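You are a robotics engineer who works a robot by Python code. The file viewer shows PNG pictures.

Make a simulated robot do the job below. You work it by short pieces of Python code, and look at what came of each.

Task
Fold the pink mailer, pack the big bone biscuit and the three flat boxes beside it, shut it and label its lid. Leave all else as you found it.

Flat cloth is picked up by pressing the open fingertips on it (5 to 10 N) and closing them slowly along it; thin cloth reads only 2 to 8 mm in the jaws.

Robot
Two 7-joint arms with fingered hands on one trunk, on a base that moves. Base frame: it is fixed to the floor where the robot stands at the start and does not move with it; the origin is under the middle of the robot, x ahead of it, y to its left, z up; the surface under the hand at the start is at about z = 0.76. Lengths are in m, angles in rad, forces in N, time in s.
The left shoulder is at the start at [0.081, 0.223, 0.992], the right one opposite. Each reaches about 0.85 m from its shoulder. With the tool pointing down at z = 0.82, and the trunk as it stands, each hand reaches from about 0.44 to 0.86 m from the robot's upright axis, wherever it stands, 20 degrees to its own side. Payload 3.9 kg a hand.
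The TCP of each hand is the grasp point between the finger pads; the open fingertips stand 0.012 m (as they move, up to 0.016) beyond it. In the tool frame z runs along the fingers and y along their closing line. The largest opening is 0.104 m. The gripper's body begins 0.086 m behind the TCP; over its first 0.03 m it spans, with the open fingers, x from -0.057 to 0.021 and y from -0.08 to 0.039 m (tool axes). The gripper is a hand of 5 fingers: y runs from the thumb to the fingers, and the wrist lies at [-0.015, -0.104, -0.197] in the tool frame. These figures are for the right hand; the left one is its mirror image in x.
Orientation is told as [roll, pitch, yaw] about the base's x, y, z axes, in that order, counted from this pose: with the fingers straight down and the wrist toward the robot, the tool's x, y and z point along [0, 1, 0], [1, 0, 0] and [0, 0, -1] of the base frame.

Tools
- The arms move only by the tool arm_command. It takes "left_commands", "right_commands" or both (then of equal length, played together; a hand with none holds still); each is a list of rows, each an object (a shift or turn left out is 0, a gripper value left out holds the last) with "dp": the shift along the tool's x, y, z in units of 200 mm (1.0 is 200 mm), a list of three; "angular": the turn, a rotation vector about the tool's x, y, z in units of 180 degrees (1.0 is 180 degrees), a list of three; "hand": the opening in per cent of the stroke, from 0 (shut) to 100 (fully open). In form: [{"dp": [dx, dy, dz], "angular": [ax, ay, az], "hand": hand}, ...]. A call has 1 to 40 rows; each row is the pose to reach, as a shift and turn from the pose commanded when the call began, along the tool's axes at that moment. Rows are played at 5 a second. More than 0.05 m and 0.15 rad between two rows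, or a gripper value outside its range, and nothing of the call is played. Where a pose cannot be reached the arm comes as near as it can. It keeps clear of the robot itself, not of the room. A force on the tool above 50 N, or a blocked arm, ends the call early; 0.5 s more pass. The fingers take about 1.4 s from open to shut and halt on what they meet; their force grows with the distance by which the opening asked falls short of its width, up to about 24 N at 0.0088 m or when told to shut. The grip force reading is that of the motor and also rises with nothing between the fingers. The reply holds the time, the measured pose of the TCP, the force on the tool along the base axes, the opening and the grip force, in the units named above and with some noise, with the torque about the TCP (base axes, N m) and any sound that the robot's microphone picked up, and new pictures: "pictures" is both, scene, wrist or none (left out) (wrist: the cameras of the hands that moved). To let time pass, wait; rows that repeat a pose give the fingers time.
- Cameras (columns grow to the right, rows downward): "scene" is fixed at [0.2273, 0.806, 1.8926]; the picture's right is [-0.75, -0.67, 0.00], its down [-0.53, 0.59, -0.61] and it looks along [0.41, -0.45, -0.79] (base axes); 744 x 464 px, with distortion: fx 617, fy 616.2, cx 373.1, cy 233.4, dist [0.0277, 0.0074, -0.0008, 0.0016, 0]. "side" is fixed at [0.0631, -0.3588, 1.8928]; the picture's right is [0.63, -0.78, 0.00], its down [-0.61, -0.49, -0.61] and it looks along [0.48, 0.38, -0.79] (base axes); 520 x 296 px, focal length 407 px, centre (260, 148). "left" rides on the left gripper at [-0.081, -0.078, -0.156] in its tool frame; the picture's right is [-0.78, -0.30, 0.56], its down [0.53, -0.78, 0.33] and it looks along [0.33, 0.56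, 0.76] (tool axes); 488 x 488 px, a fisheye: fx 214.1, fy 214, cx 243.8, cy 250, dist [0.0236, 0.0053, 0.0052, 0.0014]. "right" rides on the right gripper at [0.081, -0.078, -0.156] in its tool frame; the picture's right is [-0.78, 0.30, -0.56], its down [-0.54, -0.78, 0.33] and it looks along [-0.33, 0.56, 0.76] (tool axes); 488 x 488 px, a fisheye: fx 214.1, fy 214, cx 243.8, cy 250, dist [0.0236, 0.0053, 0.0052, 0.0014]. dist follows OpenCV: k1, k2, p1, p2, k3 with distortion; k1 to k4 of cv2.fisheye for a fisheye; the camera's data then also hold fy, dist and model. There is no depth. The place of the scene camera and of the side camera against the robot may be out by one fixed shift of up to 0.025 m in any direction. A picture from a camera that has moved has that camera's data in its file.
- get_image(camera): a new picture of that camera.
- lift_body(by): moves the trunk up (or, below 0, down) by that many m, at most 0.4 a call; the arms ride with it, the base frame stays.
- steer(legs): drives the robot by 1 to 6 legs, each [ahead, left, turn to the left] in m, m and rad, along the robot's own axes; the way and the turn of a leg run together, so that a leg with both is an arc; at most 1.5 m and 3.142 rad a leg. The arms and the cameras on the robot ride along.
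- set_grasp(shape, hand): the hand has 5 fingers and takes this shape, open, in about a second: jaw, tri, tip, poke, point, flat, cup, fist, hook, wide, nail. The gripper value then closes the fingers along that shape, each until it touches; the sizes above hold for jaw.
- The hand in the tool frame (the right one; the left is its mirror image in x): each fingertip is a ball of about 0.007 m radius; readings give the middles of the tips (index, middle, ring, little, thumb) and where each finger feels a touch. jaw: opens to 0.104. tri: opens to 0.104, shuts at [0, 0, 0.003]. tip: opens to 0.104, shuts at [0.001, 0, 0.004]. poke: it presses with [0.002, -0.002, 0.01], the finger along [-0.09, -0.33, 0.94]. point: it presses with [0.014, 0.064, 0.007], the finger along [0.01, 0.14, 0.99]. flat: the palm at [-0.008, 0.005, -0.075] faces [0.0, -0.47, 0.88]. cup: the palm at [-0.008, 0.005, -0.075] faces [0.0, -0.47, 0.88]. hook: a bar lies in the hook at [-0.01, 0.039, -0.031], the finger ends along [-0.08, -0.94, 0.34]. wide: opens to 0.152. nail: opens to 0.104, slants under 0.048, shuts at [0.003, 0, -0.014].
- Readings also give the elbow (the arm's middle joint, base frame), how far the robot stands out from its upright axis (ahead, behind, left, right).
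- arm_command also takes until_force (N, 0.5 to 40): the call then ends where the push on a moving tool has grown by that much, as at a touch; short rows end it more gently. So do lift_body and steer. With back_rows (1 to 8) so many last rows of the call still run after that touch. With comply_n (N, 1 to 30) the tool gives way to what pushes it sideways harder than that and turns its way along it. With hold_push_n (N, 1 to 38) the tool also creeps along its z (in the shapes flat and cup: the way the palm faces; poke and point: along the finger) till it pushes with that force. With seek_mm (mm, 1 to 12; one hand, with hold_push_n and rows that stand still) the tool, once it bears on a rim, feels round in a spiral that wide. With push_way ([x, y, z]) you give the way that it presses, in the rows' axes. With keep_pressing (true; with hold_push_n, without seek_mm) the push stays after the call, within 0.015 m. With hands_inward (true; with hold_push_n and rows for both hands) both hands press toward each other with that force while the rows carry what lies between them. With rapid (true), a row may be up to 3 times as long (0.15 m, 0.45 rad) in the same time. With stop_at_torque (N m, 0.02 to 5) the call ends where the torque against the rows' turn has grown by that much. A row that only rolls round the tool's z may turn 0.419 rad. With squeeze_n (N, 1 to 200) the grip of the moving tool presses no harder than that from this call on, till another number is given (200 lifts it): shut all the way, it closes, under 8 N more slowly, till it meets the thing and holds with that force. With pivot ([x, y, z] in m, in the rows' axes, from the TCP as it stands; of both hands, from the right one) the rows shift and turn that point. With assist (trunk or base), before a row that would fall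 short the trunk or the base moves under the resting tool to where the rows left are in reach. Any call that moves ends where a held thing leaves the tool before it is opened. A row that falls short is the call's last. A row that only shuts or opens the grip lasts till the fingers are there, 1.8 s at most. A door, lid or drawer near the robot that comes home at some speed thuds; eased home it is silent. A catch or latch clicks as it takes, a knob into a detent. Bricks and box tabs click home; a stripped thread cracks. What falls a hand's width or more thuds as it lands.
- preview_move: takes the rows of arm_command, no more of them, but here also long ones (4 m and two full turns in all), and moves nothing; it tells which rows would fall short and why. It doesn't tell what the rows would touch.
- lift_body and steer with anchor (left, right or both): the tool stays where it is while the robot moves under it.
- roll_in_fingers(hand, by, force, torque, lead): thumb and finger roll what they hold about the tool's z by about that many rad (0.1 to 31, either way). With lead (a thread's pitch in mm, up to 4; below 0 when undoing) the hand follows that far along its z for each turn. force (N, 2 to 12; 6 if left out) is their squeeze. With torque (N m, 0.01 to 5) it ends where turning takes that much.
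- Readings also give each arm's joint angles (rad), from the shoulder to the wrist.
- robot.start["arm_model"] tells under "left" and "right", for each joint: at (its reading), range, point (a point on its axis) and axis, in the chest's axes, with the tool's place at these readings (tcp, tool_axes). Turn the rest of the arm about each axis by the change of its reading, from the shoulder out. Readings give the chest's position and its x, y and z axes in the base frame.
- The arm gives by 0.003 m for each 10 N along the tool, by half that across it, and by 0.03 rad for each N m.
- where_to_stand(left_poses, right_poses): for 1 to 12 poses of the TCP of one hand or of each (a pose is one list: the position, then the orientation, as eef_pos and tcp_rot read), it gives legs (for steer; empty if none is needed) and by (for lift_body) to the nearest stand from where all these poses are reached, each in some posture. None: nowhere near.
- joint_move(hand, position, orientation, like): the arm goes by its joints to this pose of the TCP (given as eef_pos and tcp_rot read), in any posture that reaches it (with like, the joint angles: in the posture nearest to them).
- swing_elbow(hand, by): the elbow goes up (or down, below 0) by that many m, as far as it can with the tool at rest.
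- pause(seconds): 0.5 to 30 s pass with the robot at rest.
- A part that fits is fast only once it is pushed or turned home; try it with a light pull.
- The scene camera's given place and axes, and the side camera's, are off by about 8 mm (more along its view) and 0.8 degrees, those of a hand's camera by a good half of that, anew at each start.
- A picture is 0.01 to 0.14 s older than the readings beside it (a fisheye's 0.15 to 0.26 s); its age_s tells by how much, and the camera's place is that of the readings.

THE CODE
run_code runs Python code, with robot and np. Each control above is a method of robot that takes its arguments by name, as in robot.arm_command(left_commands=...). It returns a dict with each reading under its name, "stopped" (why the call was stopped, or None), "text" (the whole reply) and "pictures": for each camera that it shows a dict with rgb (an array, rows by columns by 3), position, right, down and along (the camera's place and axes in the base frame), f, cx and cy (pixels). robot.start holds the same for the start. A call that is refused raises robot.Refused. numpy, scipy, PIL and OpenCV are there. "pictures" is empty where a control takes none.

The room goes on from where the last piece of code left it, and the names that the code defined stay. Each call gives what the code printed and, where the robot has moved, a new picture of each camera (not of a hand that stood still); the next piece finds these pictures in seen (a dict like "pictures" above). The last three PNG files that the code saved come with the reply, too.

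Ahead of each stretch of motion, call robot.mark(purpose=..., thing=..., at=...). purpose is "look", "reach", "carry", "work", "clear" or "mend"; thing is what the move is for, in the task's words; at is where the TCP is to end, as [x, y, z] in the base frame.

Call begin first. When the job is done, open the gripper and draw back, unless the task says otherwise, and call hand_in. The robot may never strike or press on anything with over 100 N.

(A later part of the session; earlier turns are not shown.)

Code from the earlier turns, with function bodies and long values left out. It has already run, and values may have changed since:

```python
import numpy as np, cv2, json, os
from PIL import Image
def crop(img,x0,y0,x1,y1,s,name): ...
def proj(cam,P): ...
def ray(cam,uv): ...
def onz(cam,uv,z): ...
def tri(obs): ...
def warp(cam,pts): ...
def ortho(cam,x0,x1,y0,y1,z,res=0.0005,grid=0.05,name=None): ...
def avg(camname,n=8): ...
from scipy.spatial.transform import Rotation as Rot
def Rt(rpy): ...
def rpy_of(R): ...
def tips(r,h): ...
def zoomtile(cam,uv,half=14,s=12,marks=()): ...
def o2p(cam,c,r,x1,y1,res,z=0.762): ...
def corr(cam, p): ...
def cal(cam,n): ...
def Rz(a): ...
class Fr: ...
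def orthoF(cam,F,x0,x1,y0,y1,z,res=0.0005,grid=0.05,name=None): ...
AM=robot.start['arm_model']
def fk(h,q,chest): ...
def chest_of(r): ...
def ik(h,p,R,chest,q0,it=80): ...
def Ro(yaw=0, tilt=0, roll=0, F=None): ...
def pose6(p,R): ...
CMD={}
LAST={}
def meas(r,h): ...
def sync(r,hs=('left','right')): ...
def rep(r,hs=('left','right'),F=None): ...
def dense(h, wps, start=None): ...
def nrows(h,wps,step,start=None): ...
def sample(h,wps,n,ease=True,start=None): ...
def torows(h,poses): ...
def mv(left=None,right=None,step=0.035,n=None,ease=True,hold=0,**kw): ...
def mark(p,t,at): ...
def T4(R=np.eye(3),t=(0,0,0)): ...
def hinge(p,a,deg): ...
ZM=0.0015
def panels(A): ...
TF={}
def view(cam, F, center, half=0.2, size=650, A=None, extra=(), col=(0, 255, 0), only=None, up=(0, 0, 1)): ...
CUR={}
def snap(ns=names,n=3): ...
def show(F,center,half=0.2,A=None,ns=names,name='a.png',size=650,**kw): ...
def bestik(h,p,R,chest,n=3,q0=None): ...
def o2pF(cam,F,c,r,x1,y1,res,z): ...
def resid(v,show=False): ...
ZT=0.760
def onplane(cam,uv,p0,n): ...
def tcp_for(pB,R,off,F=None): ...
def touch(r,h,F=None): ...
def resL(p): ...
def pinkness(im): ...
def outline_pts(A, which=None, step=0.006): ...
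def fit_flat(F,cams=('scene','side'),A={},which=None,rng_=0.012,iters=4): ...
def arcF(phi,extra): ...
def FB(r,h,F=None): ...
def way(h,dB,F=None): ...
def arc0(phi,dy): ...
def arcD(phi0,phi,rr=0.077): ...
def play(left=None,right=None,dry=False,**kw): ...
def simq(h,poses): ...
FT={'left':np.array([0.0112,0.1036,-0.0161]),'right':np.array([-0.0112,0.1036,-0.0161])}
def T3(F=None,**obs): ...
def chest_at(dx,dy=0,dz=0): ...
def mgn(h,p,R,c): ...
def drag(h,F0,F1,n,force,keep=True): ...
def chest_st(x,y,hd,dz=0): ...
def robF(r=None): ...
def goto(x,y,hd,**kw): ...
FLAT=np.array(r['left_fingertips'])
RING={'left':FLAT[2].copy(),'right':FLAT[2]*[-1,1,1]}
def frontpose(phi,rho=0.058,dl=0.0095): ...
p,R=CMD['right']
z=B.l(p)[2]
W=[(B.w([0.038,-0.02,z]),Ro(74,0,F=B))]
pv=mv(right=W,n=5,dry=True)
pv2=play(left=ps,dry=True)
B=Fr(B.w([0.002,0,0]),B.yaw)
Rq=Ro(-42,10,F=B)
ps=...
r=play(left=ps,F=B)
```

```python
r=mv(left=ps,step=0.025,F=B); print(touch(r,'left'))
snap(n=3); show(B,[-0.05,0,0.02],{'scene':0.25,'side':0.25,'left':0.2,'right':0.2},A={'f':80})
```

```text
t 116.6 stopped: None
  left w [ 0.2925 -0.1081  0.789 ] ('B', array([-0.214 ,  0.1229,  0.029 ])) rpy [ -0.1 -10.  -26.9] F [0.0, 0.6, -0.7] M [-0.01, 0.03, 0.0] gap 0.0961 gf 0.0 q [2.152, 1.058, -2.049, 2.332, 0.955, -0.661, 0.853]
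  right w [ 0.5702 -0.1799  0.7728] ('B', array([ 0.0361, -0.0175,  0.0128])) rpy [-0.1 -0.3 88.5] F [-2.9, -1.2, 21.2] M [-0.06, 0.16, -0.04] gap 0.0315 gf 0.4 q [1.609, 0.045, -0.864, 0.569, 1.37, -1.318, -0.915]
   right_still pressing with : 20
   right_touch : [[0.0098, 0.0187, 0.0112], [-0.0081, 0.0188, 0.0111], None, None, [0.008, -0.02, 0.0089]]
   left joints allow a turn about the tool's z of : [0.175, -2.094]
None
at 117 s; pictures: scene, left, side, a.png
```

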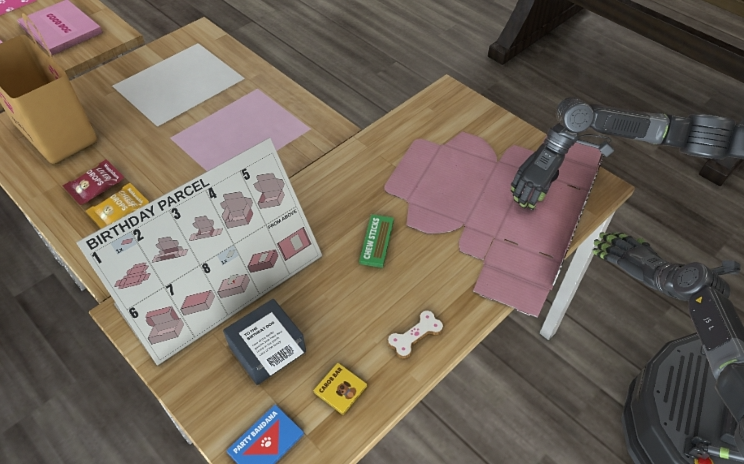

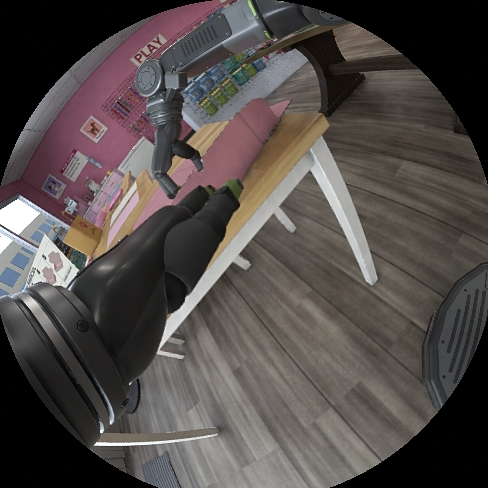

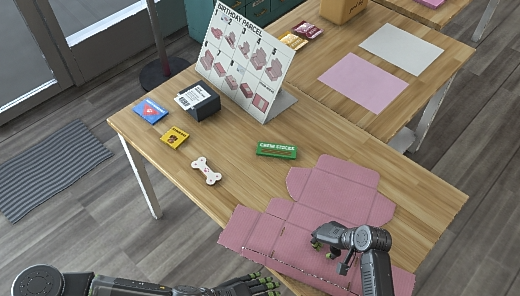

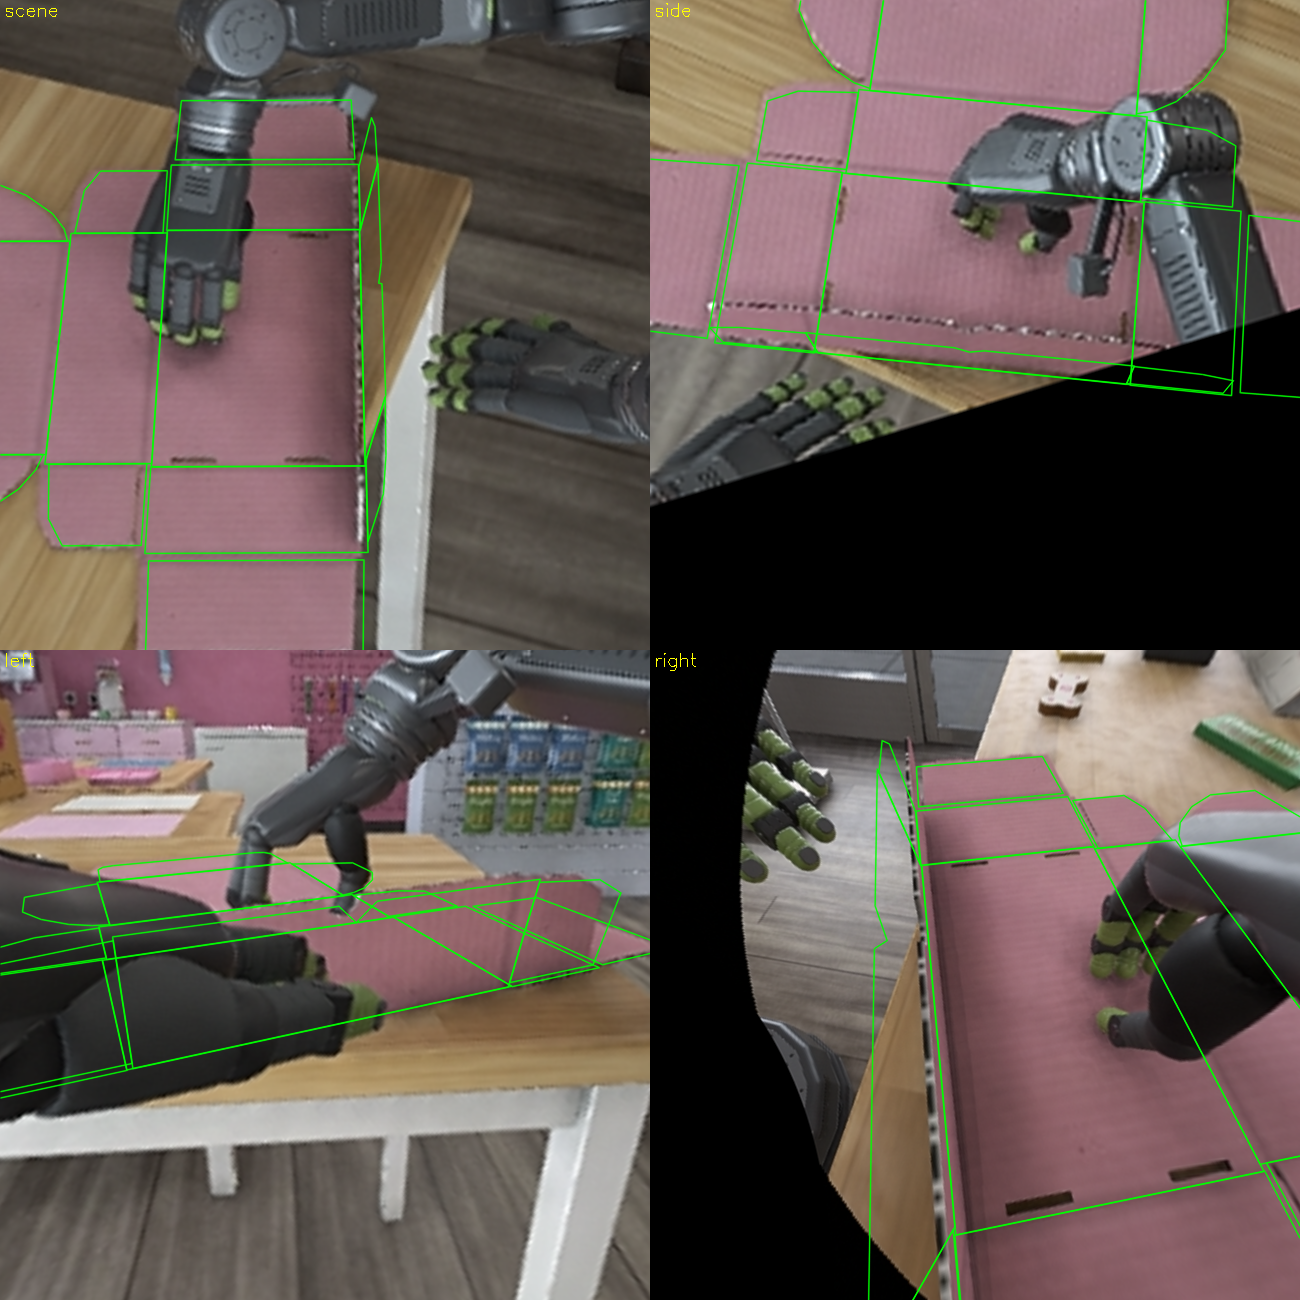

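```python
MCP=np.array([[0.006,0.024,-0.079],[-0.011,0.027,-0.080],[-0.028,0.024,-0.082],[-0.045,0.018,-0.087]])
LEN=[(0.048,0.0245,0.018),(0.052,0.026,0.019),(0.049,0.0245,0.018),(0.040,0.020,0.017)]
def chain(m,t,Ls,k=0.85):
    d=t-m; dist=np.linalg.norm(d); e1=d/dist; e2=np.array([0,e1[2],-e1[1]]); e2/=np.linalg.norm(e2)  # e2: back side
    def end(a): an=np.array([0,a,a+k*a]); return np.array([np.dot(Ls,np.cos(an)),-np.dot(Ls,np.sin(an))])
    aa=np.linspace(0,2.0,81); a=aa[np.argmin([abs(np.linalg.norm(end(x))-dist) for x in aa])]
    E=end(a); rot=-np.arctan2(E[1],E[0]); pts=[m]; s=dist/np.linalg.norm(E)
    for Lx,an in zip(Ls,(0,a,a+k*a)): pts.append(pts[-1]+s*Lx*(np.cos(rot-an)*e1+np.sin(rot-an)*e2))
    return pts
def handmodel(h,ft,shape):
    ft=np.array(ft,float)*([-1,1,1] if h=='left' else 1); S=[]
    def cap(a,b,r,nm,r2=None):
        n=max(2,int(np.linalg.norm(b-a)/0.005)+1)
        for u in np.linspace(0,1,n): S.append((*(a+(b-a)*u),r+((r2 or r)-r)*u,nm))
    for i in range(4):
        p=chain(MCP[i],ft[i],LEN[i]); cap(p[0],p[1],0.009,i); cap(p[1],p[2],0.0082,i); cap(p[2],p[3],0.0075,i)
    t=ft[4]; cm=np.array([0.0,-0.036,-0.098])
    if shape=='flat': ip=t+(cm-t)*0.22+[0.004,0,0]; mc=t+(cm-t)*0.55+[0.006,0,0.003]
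    elif shape in('poke','fist'): ip=np.array([0.011,-0.019,-0.026]); mc=np.array([0.008,-0.040,-0.052])
    else:
        g=np.clip(-t[1],0.008,0.085); ip=t+[0,-np.interp(g,[0.008,0.06],[0.017,0.002]),-np.interp(g,[0.008,0.06],[0.016,0.023])]; mc=np.array([0,np.interp(g,[0.008,0.06,0.085],[-0.040,-0.054,-0.062]),-0.052])
    cap(cm,mc,0.017,4,0.014); cap(mc,ip,0.011,4,0.0095); cap(ip,t,0.0095,4,0.0083)
    for x in (0.008,-0.008,-0.025,-0.043): cap(np.array([x,0.016,-0.084]),np.array([x*0.75-0.004,-0.036,-0.118]),0.014,5,0.017)
    cap(np.array([-0.015,-0.055,-0.132]),np.array([-0.015,-0.078,-0.163]),0.036,6)
    S.append((-0.015,-0.104,-0.197,0.056,7)); cap(np.array([0.02,-0.075,-0.16]),np.array([0.07,-0.085,-0.165]),0.008,8); S.append((0.084,-0.084,-0.165,0.022,8))
    S=np.array(S)
    if h=='left': S[:,0]*=-1
    return S
def curmodel(h,r=None): r=r or LAST['r']; return handmodel(h,r[h+'_fingertips'],r[h+'_shape'])
def drawhand(im,vc,S,p,R,col=(255,255,0)):
    m=np.zeros(im.shape[:2],np.uint8); W=S[:,:3]@R.T+p; d=(W-vc['position'])@vc['along']; uv=proj(vc,W)
    for q,dd,rr in zip(uv,d,S[:,3]):
        if dd>rr+0.02: cv2.circle(m,(int(q[0]),int(q[1])),int(rr/dd*vc['f']),255,-1)
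    cv2.drawContours(im,cv2.findContours(m,cv2.RETR_LIST,cv2.CHAIN_APPROX_NONE)[0],-1,col,1)
ims=[]
for k,c,hf in (('scene',[-0.2,0.15,0.1],0.18),('scene',[0.03,-0.06,0.1],0.16),('left',[0.03,-0.06,0.1],0.15),('right',[-0.15,0.1,0.08],0.1)):
    im,vc=view(CUR[k],B,c,hf,650)
    for h in ('left','right'):
        if h!=k: drawhand(im,vc,curmodel(h),*meas(LAST['r'],h))
    ims.append(im)
Image.fromarray(np.vstack([np.hstack(ims[:2]),np.hstack(ims[2:])])).save('a.png')
```

```text
at 117 s; pictures: a.png
```

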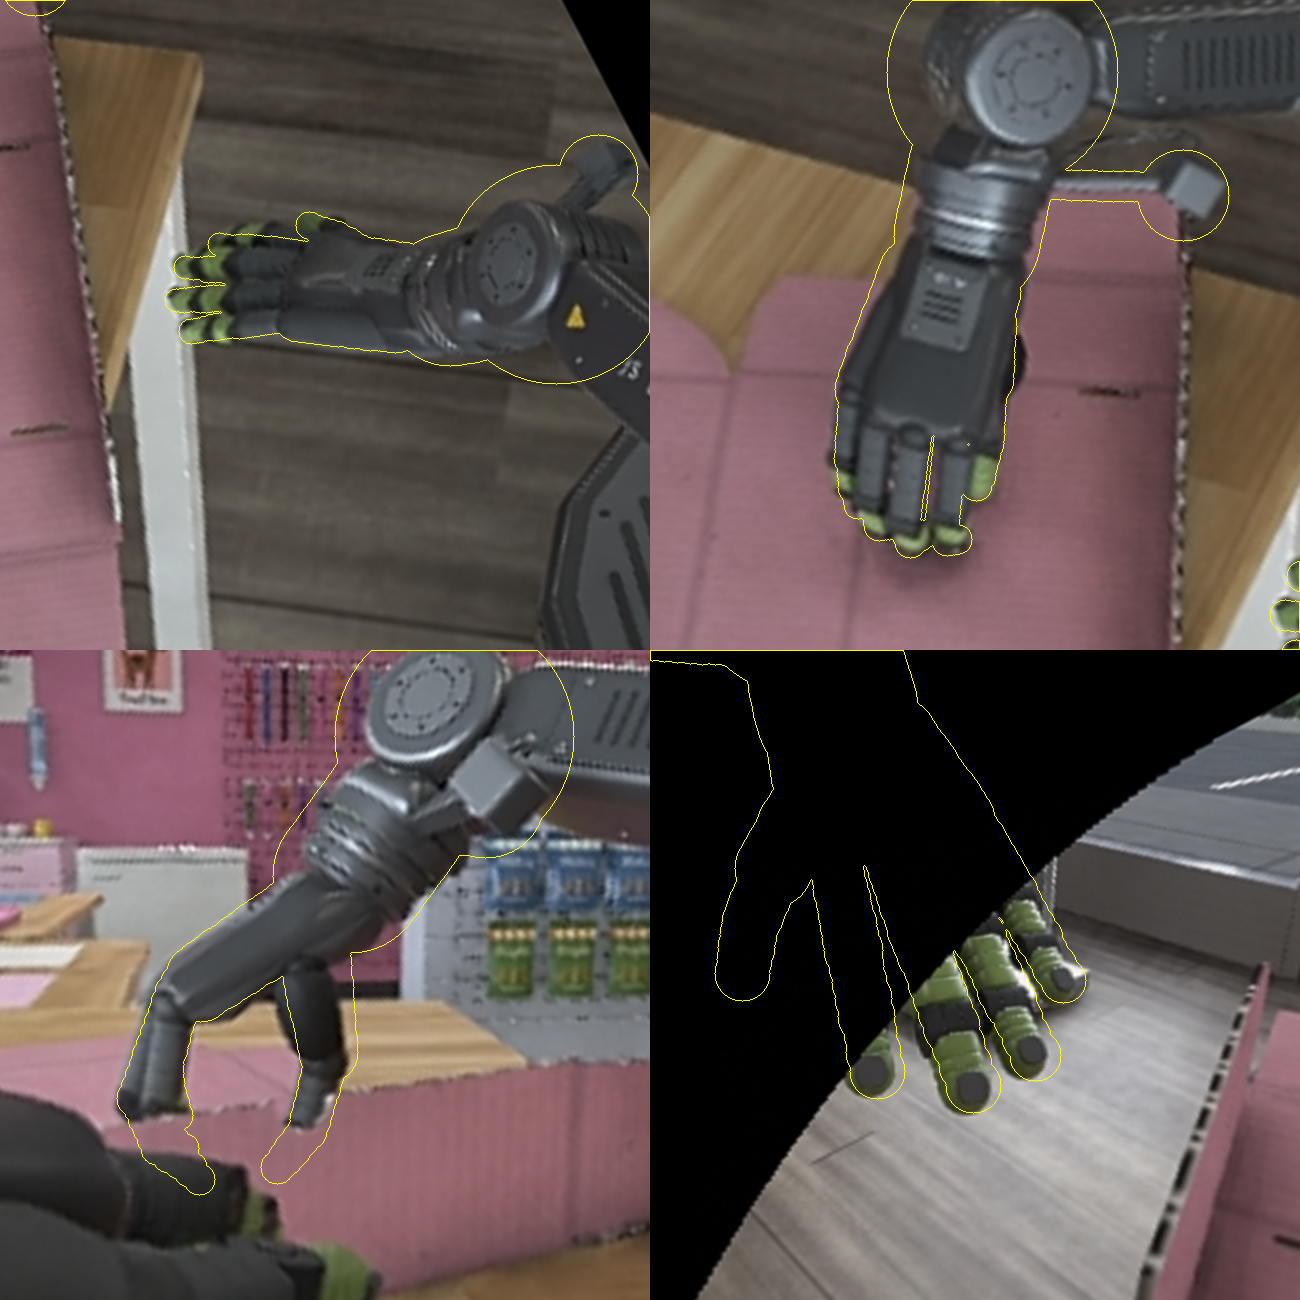

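```python
from matplotlib.path import Path as MPath
```

```text
Traceback (most recent call last):
  File "code63", line 2, in <module>
    from matplotlib.path import Path as MPath
ModuleNotFoundError: No module named 'matplotlib'
at 117 s; pictures: none, as the robot has not moved
```

```python
def polydist2(P,poly):
    a=poly; b=np.roll(poly,-1,0); ab=b-a
    t=np.clip(((P[:,None]-a)*ab).sum(-1)/(ab*ab).sum(-1),0,1); d=np.linalg.norm(P[:,None]-(a+t[...,None]*ab),axis=-1).min(1)
    cr=ab[:,0]*(P[:,None,1]-a[:,1])-ab[:,1]*(P[:,None,0]-a[:,0])
    cond=((a[:,1]>P[:,None,1])!=(b[:,1]>P[:,None,1]))&(P[:,None,0]<(ab[:,0])*(P[:,None,1]-a[:,1])/np.where(ab[:,1]==0,1e-12,ab[:,1])+a[:,0])
    return np.where(cond.sum(1)%2==1,0,d)
PART=['idx','mid','ring','lit','thumb','palm','wrist','joint','cam']
def clear(S,p,R,F,A,thr=0.012,ret=False):
    W=F.l(S[:,:3]@R.T+p); P=panels(A); out={}
    for n,poly in P.items():
        Mi=np.linalg.inv(TF[n]); Wl=W@Mi[:3,:3].T+Mi[:3,3]; pl=(poly@Mi[:3,:3].T+Mi[:3,3])[:,:2]
        d=np.hypot(polydist2(Wl[:,:2],pl),Wl[:,2]-ZM)-0.0014-S[:,3]; i=d.argmin(); out[n]=(d[i],PART[int(S[i,4])],Wl[i])
    Ww=F.w(W); on=(Ww[:,0]>0.4109+0.075*(Ww[:,1]+0.396)-S[:,3])&(Ww[:,1]>-0.3963-0.0803*(Ww[:,0]-0.411)-S[:,3])
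    d=np.where(on,W[:,2]-S[:,3],9); i=d.argmin(); out['table']=(d[i],PART[int(S[i,4])],W[i])
    if ret: return out
    return ' '.join('%s:%s%+.0f'%(n,v[1],v[0]*1000) for n,v in out.items() if v[0]<thr)
SF={'left':handmodel('left',FLAT,'flat')}; SF['right']=SF['left']*[-1,1,1,1,1]
POKE=np.array([[-0.0023,-0.001,0.0027],[0.0094,-0.0026,-0.04],[0.0249,-0.0078,-0.0502],[0.0391,-0.0096,-0.0571],[-0.0096,0.0007,-0.0392]])
SP={'left':handmodel('left',POKE,'poke')}; SP['right']=SP['left']*[-1,1,1,1,1]
def SJ(h,pc):
    g=np.interp(pc,[0,25,50,100],[0.007,0.020,0.033,0.059]); ft=np.array([[0.006,g,0.0036],[-0.011,g,0.004],[-0.027,g+0.001,0],[-0.042,g,-0.013],[0,-g-0.001,0.003]])
    return handmodel(h,ft*([-1,1,1] if h=='left' else 1),'jaw')
FD=np.array([0,0.79,0.61]); FD/=np.linalg.norm(FD)
def Rflat(h,yaw,pitch,roll,F=None):
    # fingers point along yaw, pitch down by pitch; roll>0: thumb side up
    R=Ro(yaw,37.7-pitch,F=F or B); return R@Rot.from_rotvec(FD*np.radians(roll)*(-1 if h=='left' else 1)).as_matrix()
print((B.R.T@Rflat('left',-90,0,45)@np.array([-1,0,0])).round(2),(B.R.T@Rflat('left',-90,20,0)@FD).round(2))
def place_behind(S,R,tipoff,phi,rho,y,F=None):
    # hand on the outer side of the back wall + lid at angle phi, just touching
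    F=F or B; a=np.radians(phi); u=np.array([np.cos(a),0,np.sin(a)]); nrm=np.array([np.sin(a),0,-np.cos(a)]); lo,hi=0.0,0.08
    base=np.array([0.0785,y,ZM])+rho*u
    for dl in np.arange(0.08,0.0,-0.001):
        p=tcp_for(base+dl*nrm,R,tipoff,F); o=clear(S,p,R,F,{'b':phi,'f':91},ret=True)
        if min(o[k][0] for k in ('b','lid','wL','beL','t'))<=0: break
    return p,dl
BW={}
for phi,o in ((20,(-78,12,0)),(40,(-85,5,10)),(65,(-92,5,30)),(90,(-98,8,45)),(112,(-100,15,40)),(135,(-98,22,25))):
    R=Rflat('left',*o); p,dl=place_behind(SF['left'],R,FT['left'],phi,0.135,0.065); BW[phi]=(p,R); print(phi,round(dl,3),clear(SF['left'],p,R,B,{'b':phi,'f':91}))
Rin=Rflat('left',-75,20,0); pin=tcp_for([0.215,0.065,0.011],Rin,FT['left']); print('in',clear(SF['left'],pin,Rin,B,{'b':40,'f':91}))
for sx,sy,hd in ((0.077,-0.14,-4),(0.04,-0.2,2),(0.02,-0.16,0),(0.03,-0.26,5),(0.0,-0.2,-4)):
    c=chest_st(sx,sy,np.radians(hd)); print(sx,sy,hd,'L',mgn('left',pin,Rin,c),[mgn('left',*BW[k],c) for k in BW])
    print('    R pinch',[mgn('right',B.w([-0.0785,y,z]),Ro(yw,t,F=B),c) for y,z,yw,t in ((-0.03,0.055,0,0),(-0.03,0.16,0,-10),(-0.03,0.16,0,10))],'hold',[mgn('right',B.w(p),Ro(yw,30,F=B),c) for p,yw in (([0.02,-0.09,0.01],70),([-0.035,-0.19,0.01],80))])
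```

```text
[-0.71  0.    0.71] [ 0.   -0.94 -0.34]
20 0.04 b:thumb+5 lid:thumb+6 beL:thumb+4 wL:palm-1 table:thumb-0
40 0.05 b:thumb+8 lid:thumb+0 beL:thumb+11 wL:thumb-1
65 0.063 lid:thumb+4 wL:thumb-0
90 0.045 lid:thumb+4 wL:thumb-1
112 0.029 lid:thumb+3 wL:thumb-0
135 0.017 lid:idx+2 wL:thumb-0
in beL:thumb+9 table:mid+4
0.077 -0.14 -4 L 0.81/0.85 ['0.93/0.82', '0.89/0.79', '0.65/0.81', '0.58/0.82', '0.57/0.84', '0.30/0.88']
    R pinch ['0.04/1.03', '0.28/1.12', '0.01/1.11'] hold ['0.79/0.80', '0.51/0.82']
0.04 -0.2 2 L 0.96/0.84 ['0.92/0.81', '0.68/0.81', '0.48/0.84', '0.43/0.85', '0.50/0.86', '0.57/0.87']
    R pinch ['0.17/1.04', '0.40/1.12', '0.13/1.12'] hold ['0.83/0.80', '0.59/0.82']
0.02 -0.16 0 L 1.01/0.84 ['0.97/0.81', '0.74/0.81', '0.53/0.84', '0.47/0.84', '0.55/0.85', '0.58/0.87']
    R pinch ['0.19/1.01', '0.42/1.11', '0.15/1.09'] hold ['0.81/0.81', '0.49/0.83']
0.03 -0.26 5 L 0.83/0.84 ['0.76/0.83', '0.53/0.85', '0.32/0.88', '0.30/0.88', '0.40/0.88', '0.56/0.88']
    R pinch ['0.29/1.06', '0.51/1.13', '0.25/1.14'] hold ['0.82/0.81', '0.69/0.81']
0.0 -0.2 -4 L 0.94/0.84 ['0.88/0.82', '0.64/0.83', '0.44/0.86', '0.40/0.86', '0.48/0.87', '0.65/0.88']
    R pinch ['0.38/1.02', '0.55/1.11', '0.33/1.09'] hold ['0.82/0.81', '0.52/0.83']
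at 117 s; pictures: none, as the robot has not moved
```

```python
def Rback(phi,yaw,into,lag=0):
    R=Rflat('left',yaw,-into,0)
    return B.R@Rot.from_euler('y',-np.radians(phi-lag)).as_matrix()@B.R.T@R
BW={}
for phi,o in ((22,(-78,-8,22)),(40,(-80,0,20)),(65,(-82,8,15)),(90,(-82,12,15)),(112,(-80,12,20)),(135,(-78,14,25))):
    R=Rback(phi,*o); p,dl=place_behind(SF['left'],R,FT['left'],phi,0.135,0.065); BW[phi]=(p,R); print(phi,round(dl,3),clear(SF['left'],p,R,B,{'b':phi,'f':91},0.02))
def chainq(h,poses,c,q0=None):
    q=bestik(h,*poses[0][:2],c,3,q0)[1]; out=[]; lo,hi=np.array(AM[h]['range']).T
    for a,b in zip(poses[:-1],poses[1:]):
        for w in sample(h,[b],4,False,start=a[:2]): q,ep,er,pts=ik(h,w[0],w[1],c,q,it=15)
        out.append('%.2f/%.2f'%(np.minimum(q-lo,hi-q).min(),pts[3][2]) if ep+er/4<2e-3 else 'X%d'%((ep+er/4)*1000))
    return out,q.round(2)
for sx,sy,hd in ((0.04,-0.2,2),(0.0,-0.2,-4),(0.0,-0.22,2),(-0.03,-0.22,0)):
    c=chest_st(sx,sy,np.radians(hd)); print(sx,sy,hd,chainq('left',[(pin,Rin)]+[BW[k] for k in BW],c))
```

```text
22 0.033 b:thumb+0 lid:thumb+1 beL:thumb-0 wL:idx-1 table:thumb+2
40 0.022 b:thumb-0 lid:thumb+1 beL:thumb+1 wL:thumb+2 iL:cam-1 table:cam+2
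65 0.012 b:thumb+3 lid:idx-0 beL:thumb+5 wL:idx+4 iL:cam-6 table:cam-23
90 0.011 b:thumb+6 lid:idx-1 beL:thumb+8 wL:idx+6 iL:cam+8 table:cam-21
112 0.014 b:thumb+3 lid:idx-0 beL:thumb+6 wL:idx+6 iL:cam-1 table:cam-23
135 0.015 b:thumb-1 lid:idx-1 beL:thumb+3 wL:idx+5 iL:cam+1 table:cam-27
0.04 -0.2 2 (['0.94/0.81', '0.96/0.78', '0.83/0.76', '0.57/0.74', '0.36/0.71', '0.07/0.70'], array([ 0.63,  0.13,  0.27,  1.72,  1.83, -1.56, -2.93]))
0.0 -0.2 -4 (['0.90/0.81', '0.92/0.79', '0.79/0.77', '0.54/0.75', '0.33/0.72', '0.04/0.70'], array([ 0.67,  0.18,  0.38,  1.64,  1.82, -1.59, -2.96]))
0.0 -0.22 2 (['0.83/0.82', '0.85/0.80', '0.73/0.78', '0.48/0.76', '0.28/0.73', '0.00/0.72'], array([ 0.75,  0.15,  0.28,  1.53,  1.82, -1.61, -3.  ]))
-0.03 -0.22 0 (['0.71/0.84', '0.81/0.82', '0.70/0.80', '0.43/0.78', '0.24/0.75', 'X9'], array([ 0.82,  0.16,  0.33,  1.42,  1.78, -1.64, -3.  ]))
at 117 s; pictures: none, as the robot has not moved
```

```python
Bn=fit_flat(B,A={'f':91},which=['beL','beR','wL','wR','t','iL','iR']); Bn2=fit_flat(B,('right',),A={'f':91},which=['beL','beR','wL','wR','t','iL','iR'])
STD=Fr([0.02,-0.2,0],0.0); Fo=robF()
def pre(p,R,S=None): S=S or STD; return Fo.w(S.l(p)),Fo.R@S.R.T@R
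Rin=Rflat('left',-72,20,0)
pl,Rl=pre(tcp_for([0.16,0.235,0.10],Rin,FT['left']),Rin)
pr,Rr=pre(B.w([-0.07,-0.03,0.135]),Ro(0,-3,F=B))
p,R=CMD['right']; pL,RL=CMD['left']
Rw=[(p+[0,0,0.07],R,50),(B.w([-0.06,-0.03,0.15]),Ro(35,0,F=B),50),(pr+[0,0,0.012],Rr,50)]
Lw=[(pL+B.R@[0.0,0.08,0.05],Rflat('left',-50,24,0)),(pl,Rl)]
pv=mv(left=Lw,right=Rw,dry=True)
l=sample('left',Lw,12); rr=sample('right',Rw,12)
for a,b in zip(l,rr): print(clear(SF['left'],*a[:2],B,{'f':91},0.03),'|',clear(SJ('right',50),*b[:2],B,{'f':91},0.03),'|',np.linalg.norm((SF['left'][:,None,:3]@a[1].T+a[0])-(SJ('right',50)[None,:,:3]@b[1].T+b[0]),axis=-1).min().round(3))
```

```text
fit ('scene', 'side') 388 [ 0.5357 -0.1684  0.76  ] 14.59 bias -0.001 rms 0.001
fit ('right',) 107 [ 0.5346 -0.1725  0.76  ] 14.65 bias -0.0002 rms 0.0016
PREVIEW 15 rows: every row is in reach
left fingertips at the last pose, as now bent (base frame): [[0.365, 0.084, 0.863], [0.389, 0.093, 0.86], [0.396, 0.117, 0.858], [0.392, 0.15, 0.864], [0.313, 0.092, 0.871]]
right fingertips at the last pose, as now bent (base frame): [[0.339, -0.236, 0.891], [0.349, -0.25, 0.89], [0.36, -0.262, 0.893], [0.37, -0.274, 0.905], [0.31, -0.257, 0.894]]
 | base:mid+27 table:mid+30 | 0.181
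 |  | 0.193
 |  | 0.205
 |  | 0.21
 |  | 0.212
 |  | 0.216
 |  | 0.225
 |  | 0.236
 |  | 0.25
 |  | 0.269
 |  | 0.295
 |  | 0.312
at 117 s; pictures: scene, side
```

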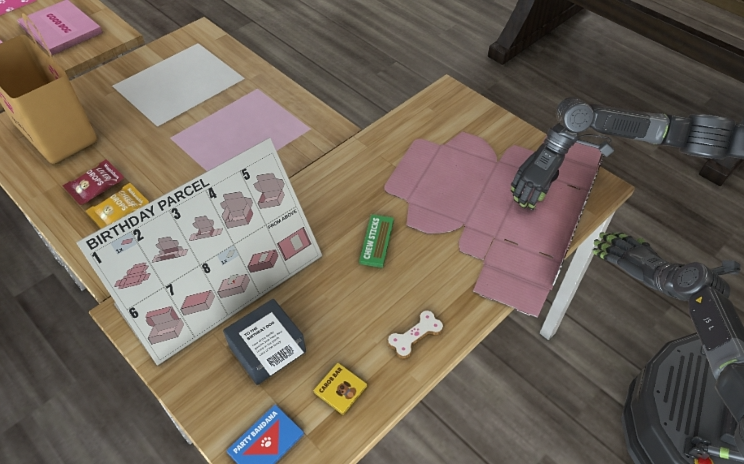

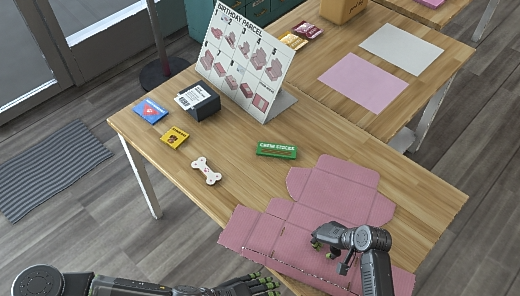

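```python
B=Fr([0.535,-0.171,ZT],np.radians(14.6))
mark('reach','pink mailer',B.w([-0.0785,-0.03,0.055]))
r=mv(left=Lw,right=Rw,F=B); print(r['left_elbow'],r['right_elbow'])
if not r['stopped'] and B.l(meas(r,'right')[0])[2]>0.115:
    r=goto(0.025,-0.2,0.0); rep(r,F=B); print(B.l(tips(r,'left')),B.l(tips(r,'right')),r['left_elbow'],r['right_elbow'])
    snap(n=3); W_=['beL','beR','wL','wR','t','iL','iR']
    Bn=fit_flat(B,A={'f':91},which=W_); fit_flat(B,('right',),A={'f':91},which=W_); fit_flat(B,('left',),A={'f':91},which=W_)
    show(B,[0.03,0,0.02],0.3,A={'f':91})
```

```text
t 120.2 stopped: None
  left w [0.3135 0.1479 0.8097] ('B', array([-0.134 ,  0.3644,  0.0497])) rpy [ -0.1 -17.6 -42. ] F [-0.2, -0.7, -0.1] M [0.0, 0.0, -0.05] gap 0.0961 gf 0.1 q [2.166, 1.337, -2.066, 1.524, 2.55, -0.894, -1.241]
  right w [ 0.3285 -0.25    0.8927] ('B', array([-0.2197, -0.0244,  0.1327])) rpy [-0.3  3.1 30.1] F [-0.2, -0.6, -0.1] M [0.02, -0.04, -0.02] gap 0.0512 gf 0.1 q [1.777, 0.422, -1.148, 2.122, 1.141, -1.82, 1.279]
   left joints allow a turn about the tool's z of : [2.269, -0.524]
   right joints allow a turn about the tool's z of : [2.443, -3.84]
[-0.0935, 0.2117, 1.0128] [0.348, -0.578, 0.9857]
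steer None [0.0242, -0.1999, 0.001] (0.025, -0.2, 0.0)
t 122.2 stopped: None
  left w [0.5698 0.1719 0.8097] ('B', array([0.1201, 0.3231, 0.0497])) rpy [  0.  -17.5 -57.2] F [-0.2, -0.2, 0.3] M [-0.03, 0.03, -0.03] gap 0.0961 gf 0.1 q [2.166, 1.339, -2.065, 1.524, 2.548, -0.894, -1.239]
  right w [ 0.4804 -0.2181  0.8933] ('B', array([-0.0647, -0.0318,  0.1333])) rpy [-0.4  3.  14.9] F [0.8, 0.0, -0.2] M [0.02, 0.04, 0.01] gap 0.0512 gf 0.1 q [1.777, 0.422, -1.148, 2.122, 1.138, -1.819, 1.278]
[[0.1347 0.2386 0.1024]
 [0.1597 0.2367 0.0994]
 [0.1778 0.2521 0.0974]
 [0.1893 0.2833 0.103 ]
 [0.0932 0.2725 0.111 ]] [[-0.0324 -0.0256  0.1273]
 [-0.0313 -0.0428  0.1274]
 [-0.0307 -0.0586  0.132 ]
 [-0.0295 -0.0746  0.1438]
 [-0.0988 -0.0325  0.1321]] [0.1934, 0.3385, 1.0153] [0.4166, -0.5405, 0.9876]
fit ('scene', 'side') 419 [ 0.5355 -0.1685  0.76  ] 14.58 bias -0.0009 rms 0.0011
fit ('right',) 168 [ 0.534  -0.1656  0.76  ] 14.24 bias -0.0019 rms 0.0014
fit ('left',) 137 [ 0.5361 -0.1651  0.76  ] 15.11 bias -0.0012 rms 0.0015
at 122 s; pictures: scene, right, left, side, a.png
```

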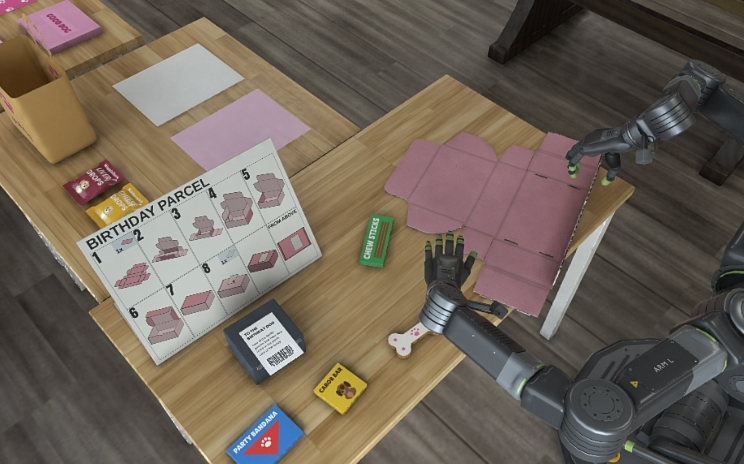

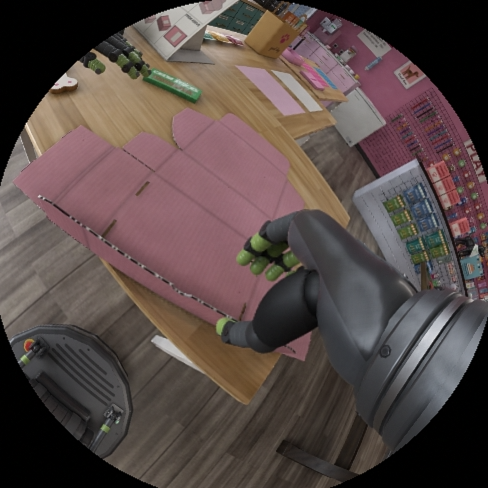

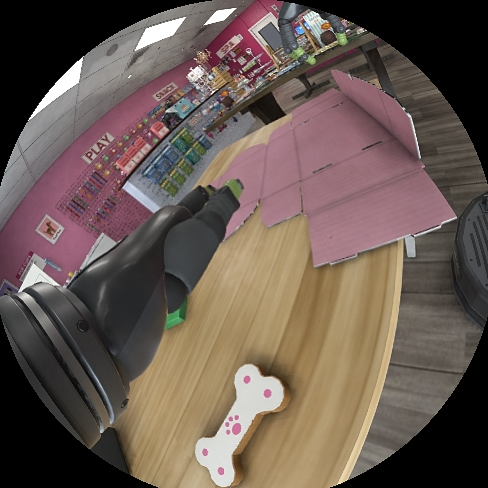

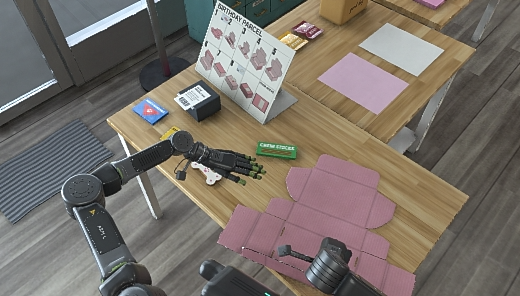

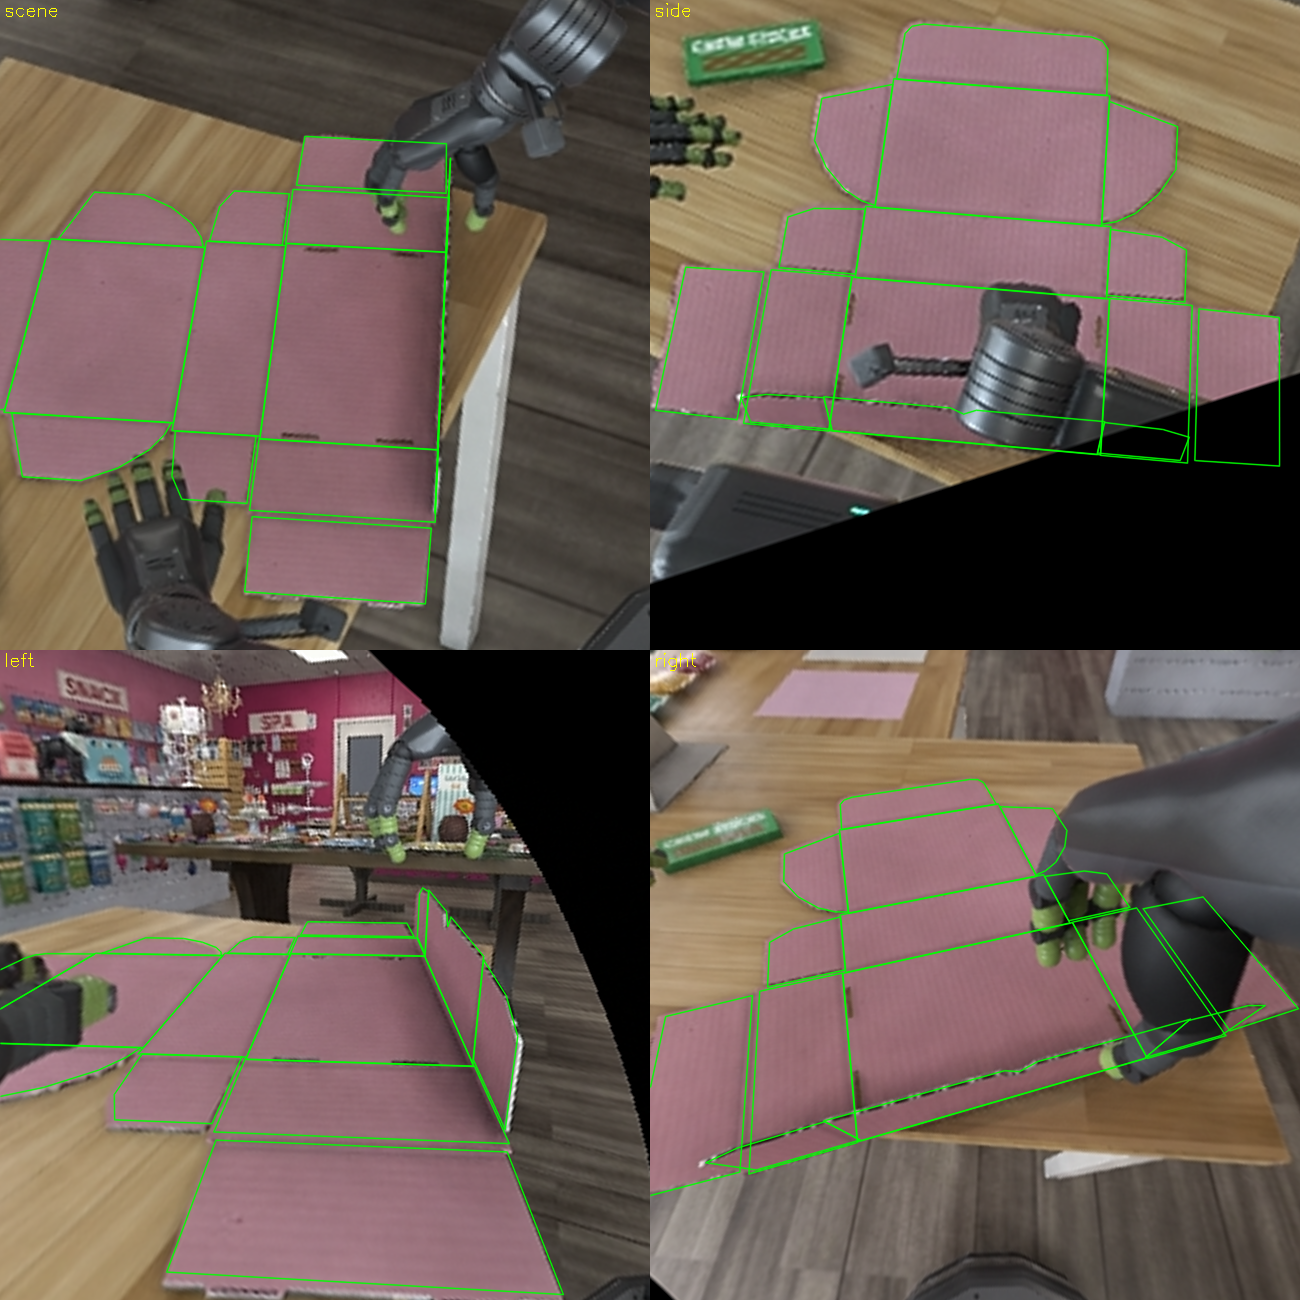

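```python
B=Fr([0.535,-0.1665,ZT],np.radians(14.6))
Rg=Ro(0,0,F=B); PG=np.array([-0.0785,-0.025,0.058])
Rin=Rflat('left',-75,20,0)
Lw=[(tcp_for([0.175,0.222,0.012],Rin,FT['left']),Rin)]
Rw=[(B.w(PG+[0,0,0.04]),Rg),(B.w(PG),Rg)]
print(clear(SF['left'],*Lw[0],B,{'f':91},0.03), 'chew corner',B.l([0.80,0.092,0.76]),B.l([0.84,0.12,0.76]))
pv=mv(left=Lw,right=Rw,dry=True)
if pv['text'].startswith('every'):
    r=mv(left=Lw,right=Rw,n=6,quiet=True); print(r['stopped'],r['left_elbow'],B.l(tips(r,'left')))
    p,R=CMD['right']; r=play(right=[(p,R,0)],F=B); print(touch(r,'right'))
```

```text
beL:idx+27 table:mid+5 chew corner [0.3216 0.1834 0.    ] [0.3674 0.2004 0.    ]
PREVIEW 4 rows: every row is in reach
left fingertips at the last pose, as now bent (base frame): [[0.622, 0.09, 0.775], [0.647, 0.092, 0.772], [0.66, 0.112, 0.77], [0.667, 0.144, 0.775], [0.574, 0.115, 0.783]]
right fingertips at the last pose, as now bent (base frame): [[0.495, -0.196, 0.814], [0.499, -0.213, 0.814], [0.503, -0.228, 0.818], [0.509, -0.243, 0.83], [0.432, -0.219, 0.815]]
None [0.2361, 0.3252, 0.9711] [[0.1481 0.2256 0.0152]
 [0.1729 0.2221 0.0122]
 [0.1919 0.2364 0.0102]
 [0.2059 0.2658 0.0172]
 [0.1086 0.2619 0.0237]]
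t 126.9 stopped: None
  left w [0.5896 0.1684 0.7205] ('B', array([ 0.1373,  0.3103, -0.0395])) rpy [  0.2 -17.5 -60.7] F [0.7, 0.6, 0.1] M [0.0, 0.0, 0.0] gap 0.0961 gf 0.0 q [1.689, 1.216, -1.758, 1.332, 2.618, -0.883, -1.48]
  right w [ 0.4654 -0.2108  0.8167] ('B', array([-0.0785, -0.0253,  0.0567])) rpy [ 0.2 -0.2 15. ] F [0.3, -0.4, 0.1] M [0.02, 0.0, 0.12] gap 0.0 gf 24.3 q [1.676, 0.452, -1.347, 2.25, 0.909, -1.705, 1.414]
   left_mean force : [-0.04, -0.16, 0.1]
   right_mean force : [0.04, 0.14, -0.01]
   right_touch : [[0.0053, -0.0006, 0.0042], [-0.0114, -0.0028, 0.0026], [-0.0264, -0.0022, 0.0008], [-0.0433, -0.0036, -0.0118], [0.0008, -0.0035, 0.002]]
   right joints allow a turn about the tool's z of : [2.094, -4.189]
[[-0.0791, -0.02, 0.0525], [-0.0812, -0.0367, 0.0541], [-0.0806, -0.0517, 0.0558], [-0.0819, -0.0687, 0.0684], [-0.082, -0.0245, 0.0547]]
at 127 s; pictures: scene, right, left, side
```

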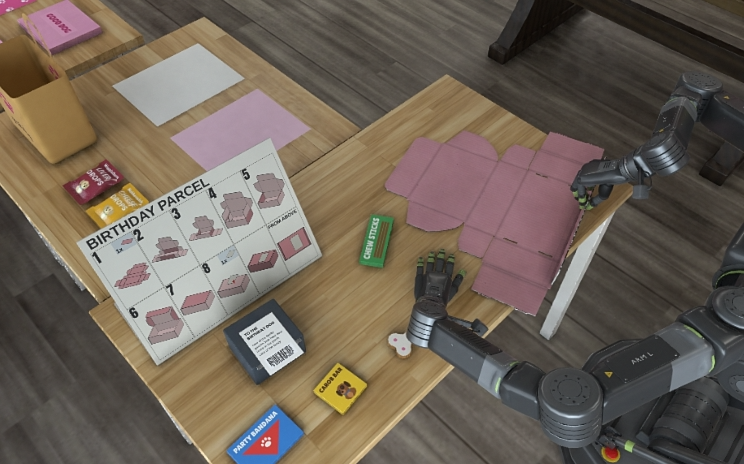

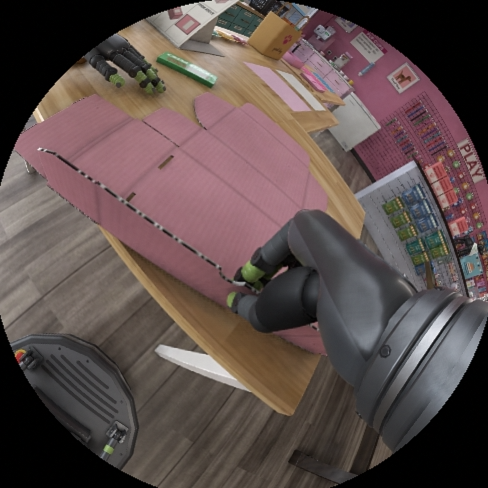

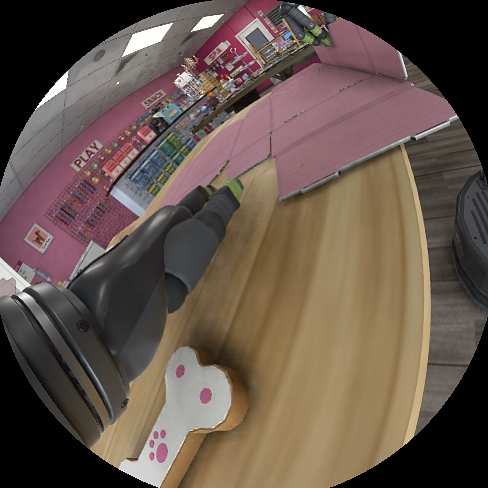

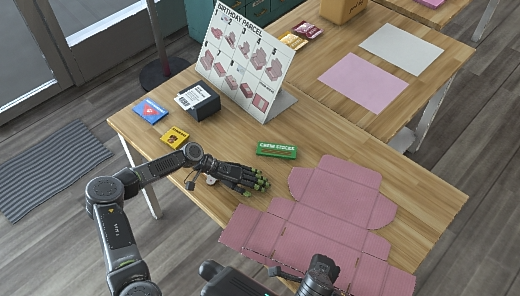

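```python
pG,RG=CMD['right']
W=[(pG+B.R@[0.004,0,0.06],RG),(pG+B.R@[0.016,0,0.12],RG)]
pv=mv(right=W,n=8,dry=True)
if pv['text'].startswith('every'):
    mark('work','pink mailer',W[-1][0])
    r=mv(right=W,n=8,F=B)
    snap(n=3); show(B,[0.12,0.1,0.04],{'scene':0.3,'side':0.3,'left':0.15,'right':0.25})
```

```text
PREVIEW 8 rows: every row is in reach
right fingertips at the last pose, as now bent (base frame): [[0.481, -0.201, 0.934], [0.486, -0.216, 0.936], [0.489, -0.232, 0.938], [0.492, -0.248, 0.95], [0.471, -0.209, 0.935]]
t 128.9 stopped: None
  left w [0.5898 0.1685 0.7205] ('B', array([ 0.1375,  0.3104, -0.0395])) rpy [  0.2 -17.5 -60.7] F [-0.5, 0.2, -0.8] M [-0.04, 0.02, 0.04] gap 0.0961 gf 0.0 q [1.693, 1.218, -1.758, 1.335, 2.616, -0.885, -1.477]
  right w [ 0.4796 -0.2047  0.9393] ('B', array([-0.0632, -0.023 ,  0.1793])) rpy [ 0.2  0.1 14.6] F [0.2, 0.1, -1.0] M [-0.01, 0.06, -0.03] gap 0.0 gf 23.6 q [1.951, 0.405, -1.192, 2.079, 1.236, -1.772, 1.328]
   right_touch : [[0.0063, -0.0008, 0.0039], [-0.0113, -0.0029, 0.0011], [-0.0268, -0.0034, -0.0002], [-0.0441, -0.0043, -0.0118], [0.0005, -0.0039, 0.0033]]
   right joints allow a turn about the tool's z of : [2.443, -3.84]
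at 129 s; pictures: scene, right, side, a.png
```

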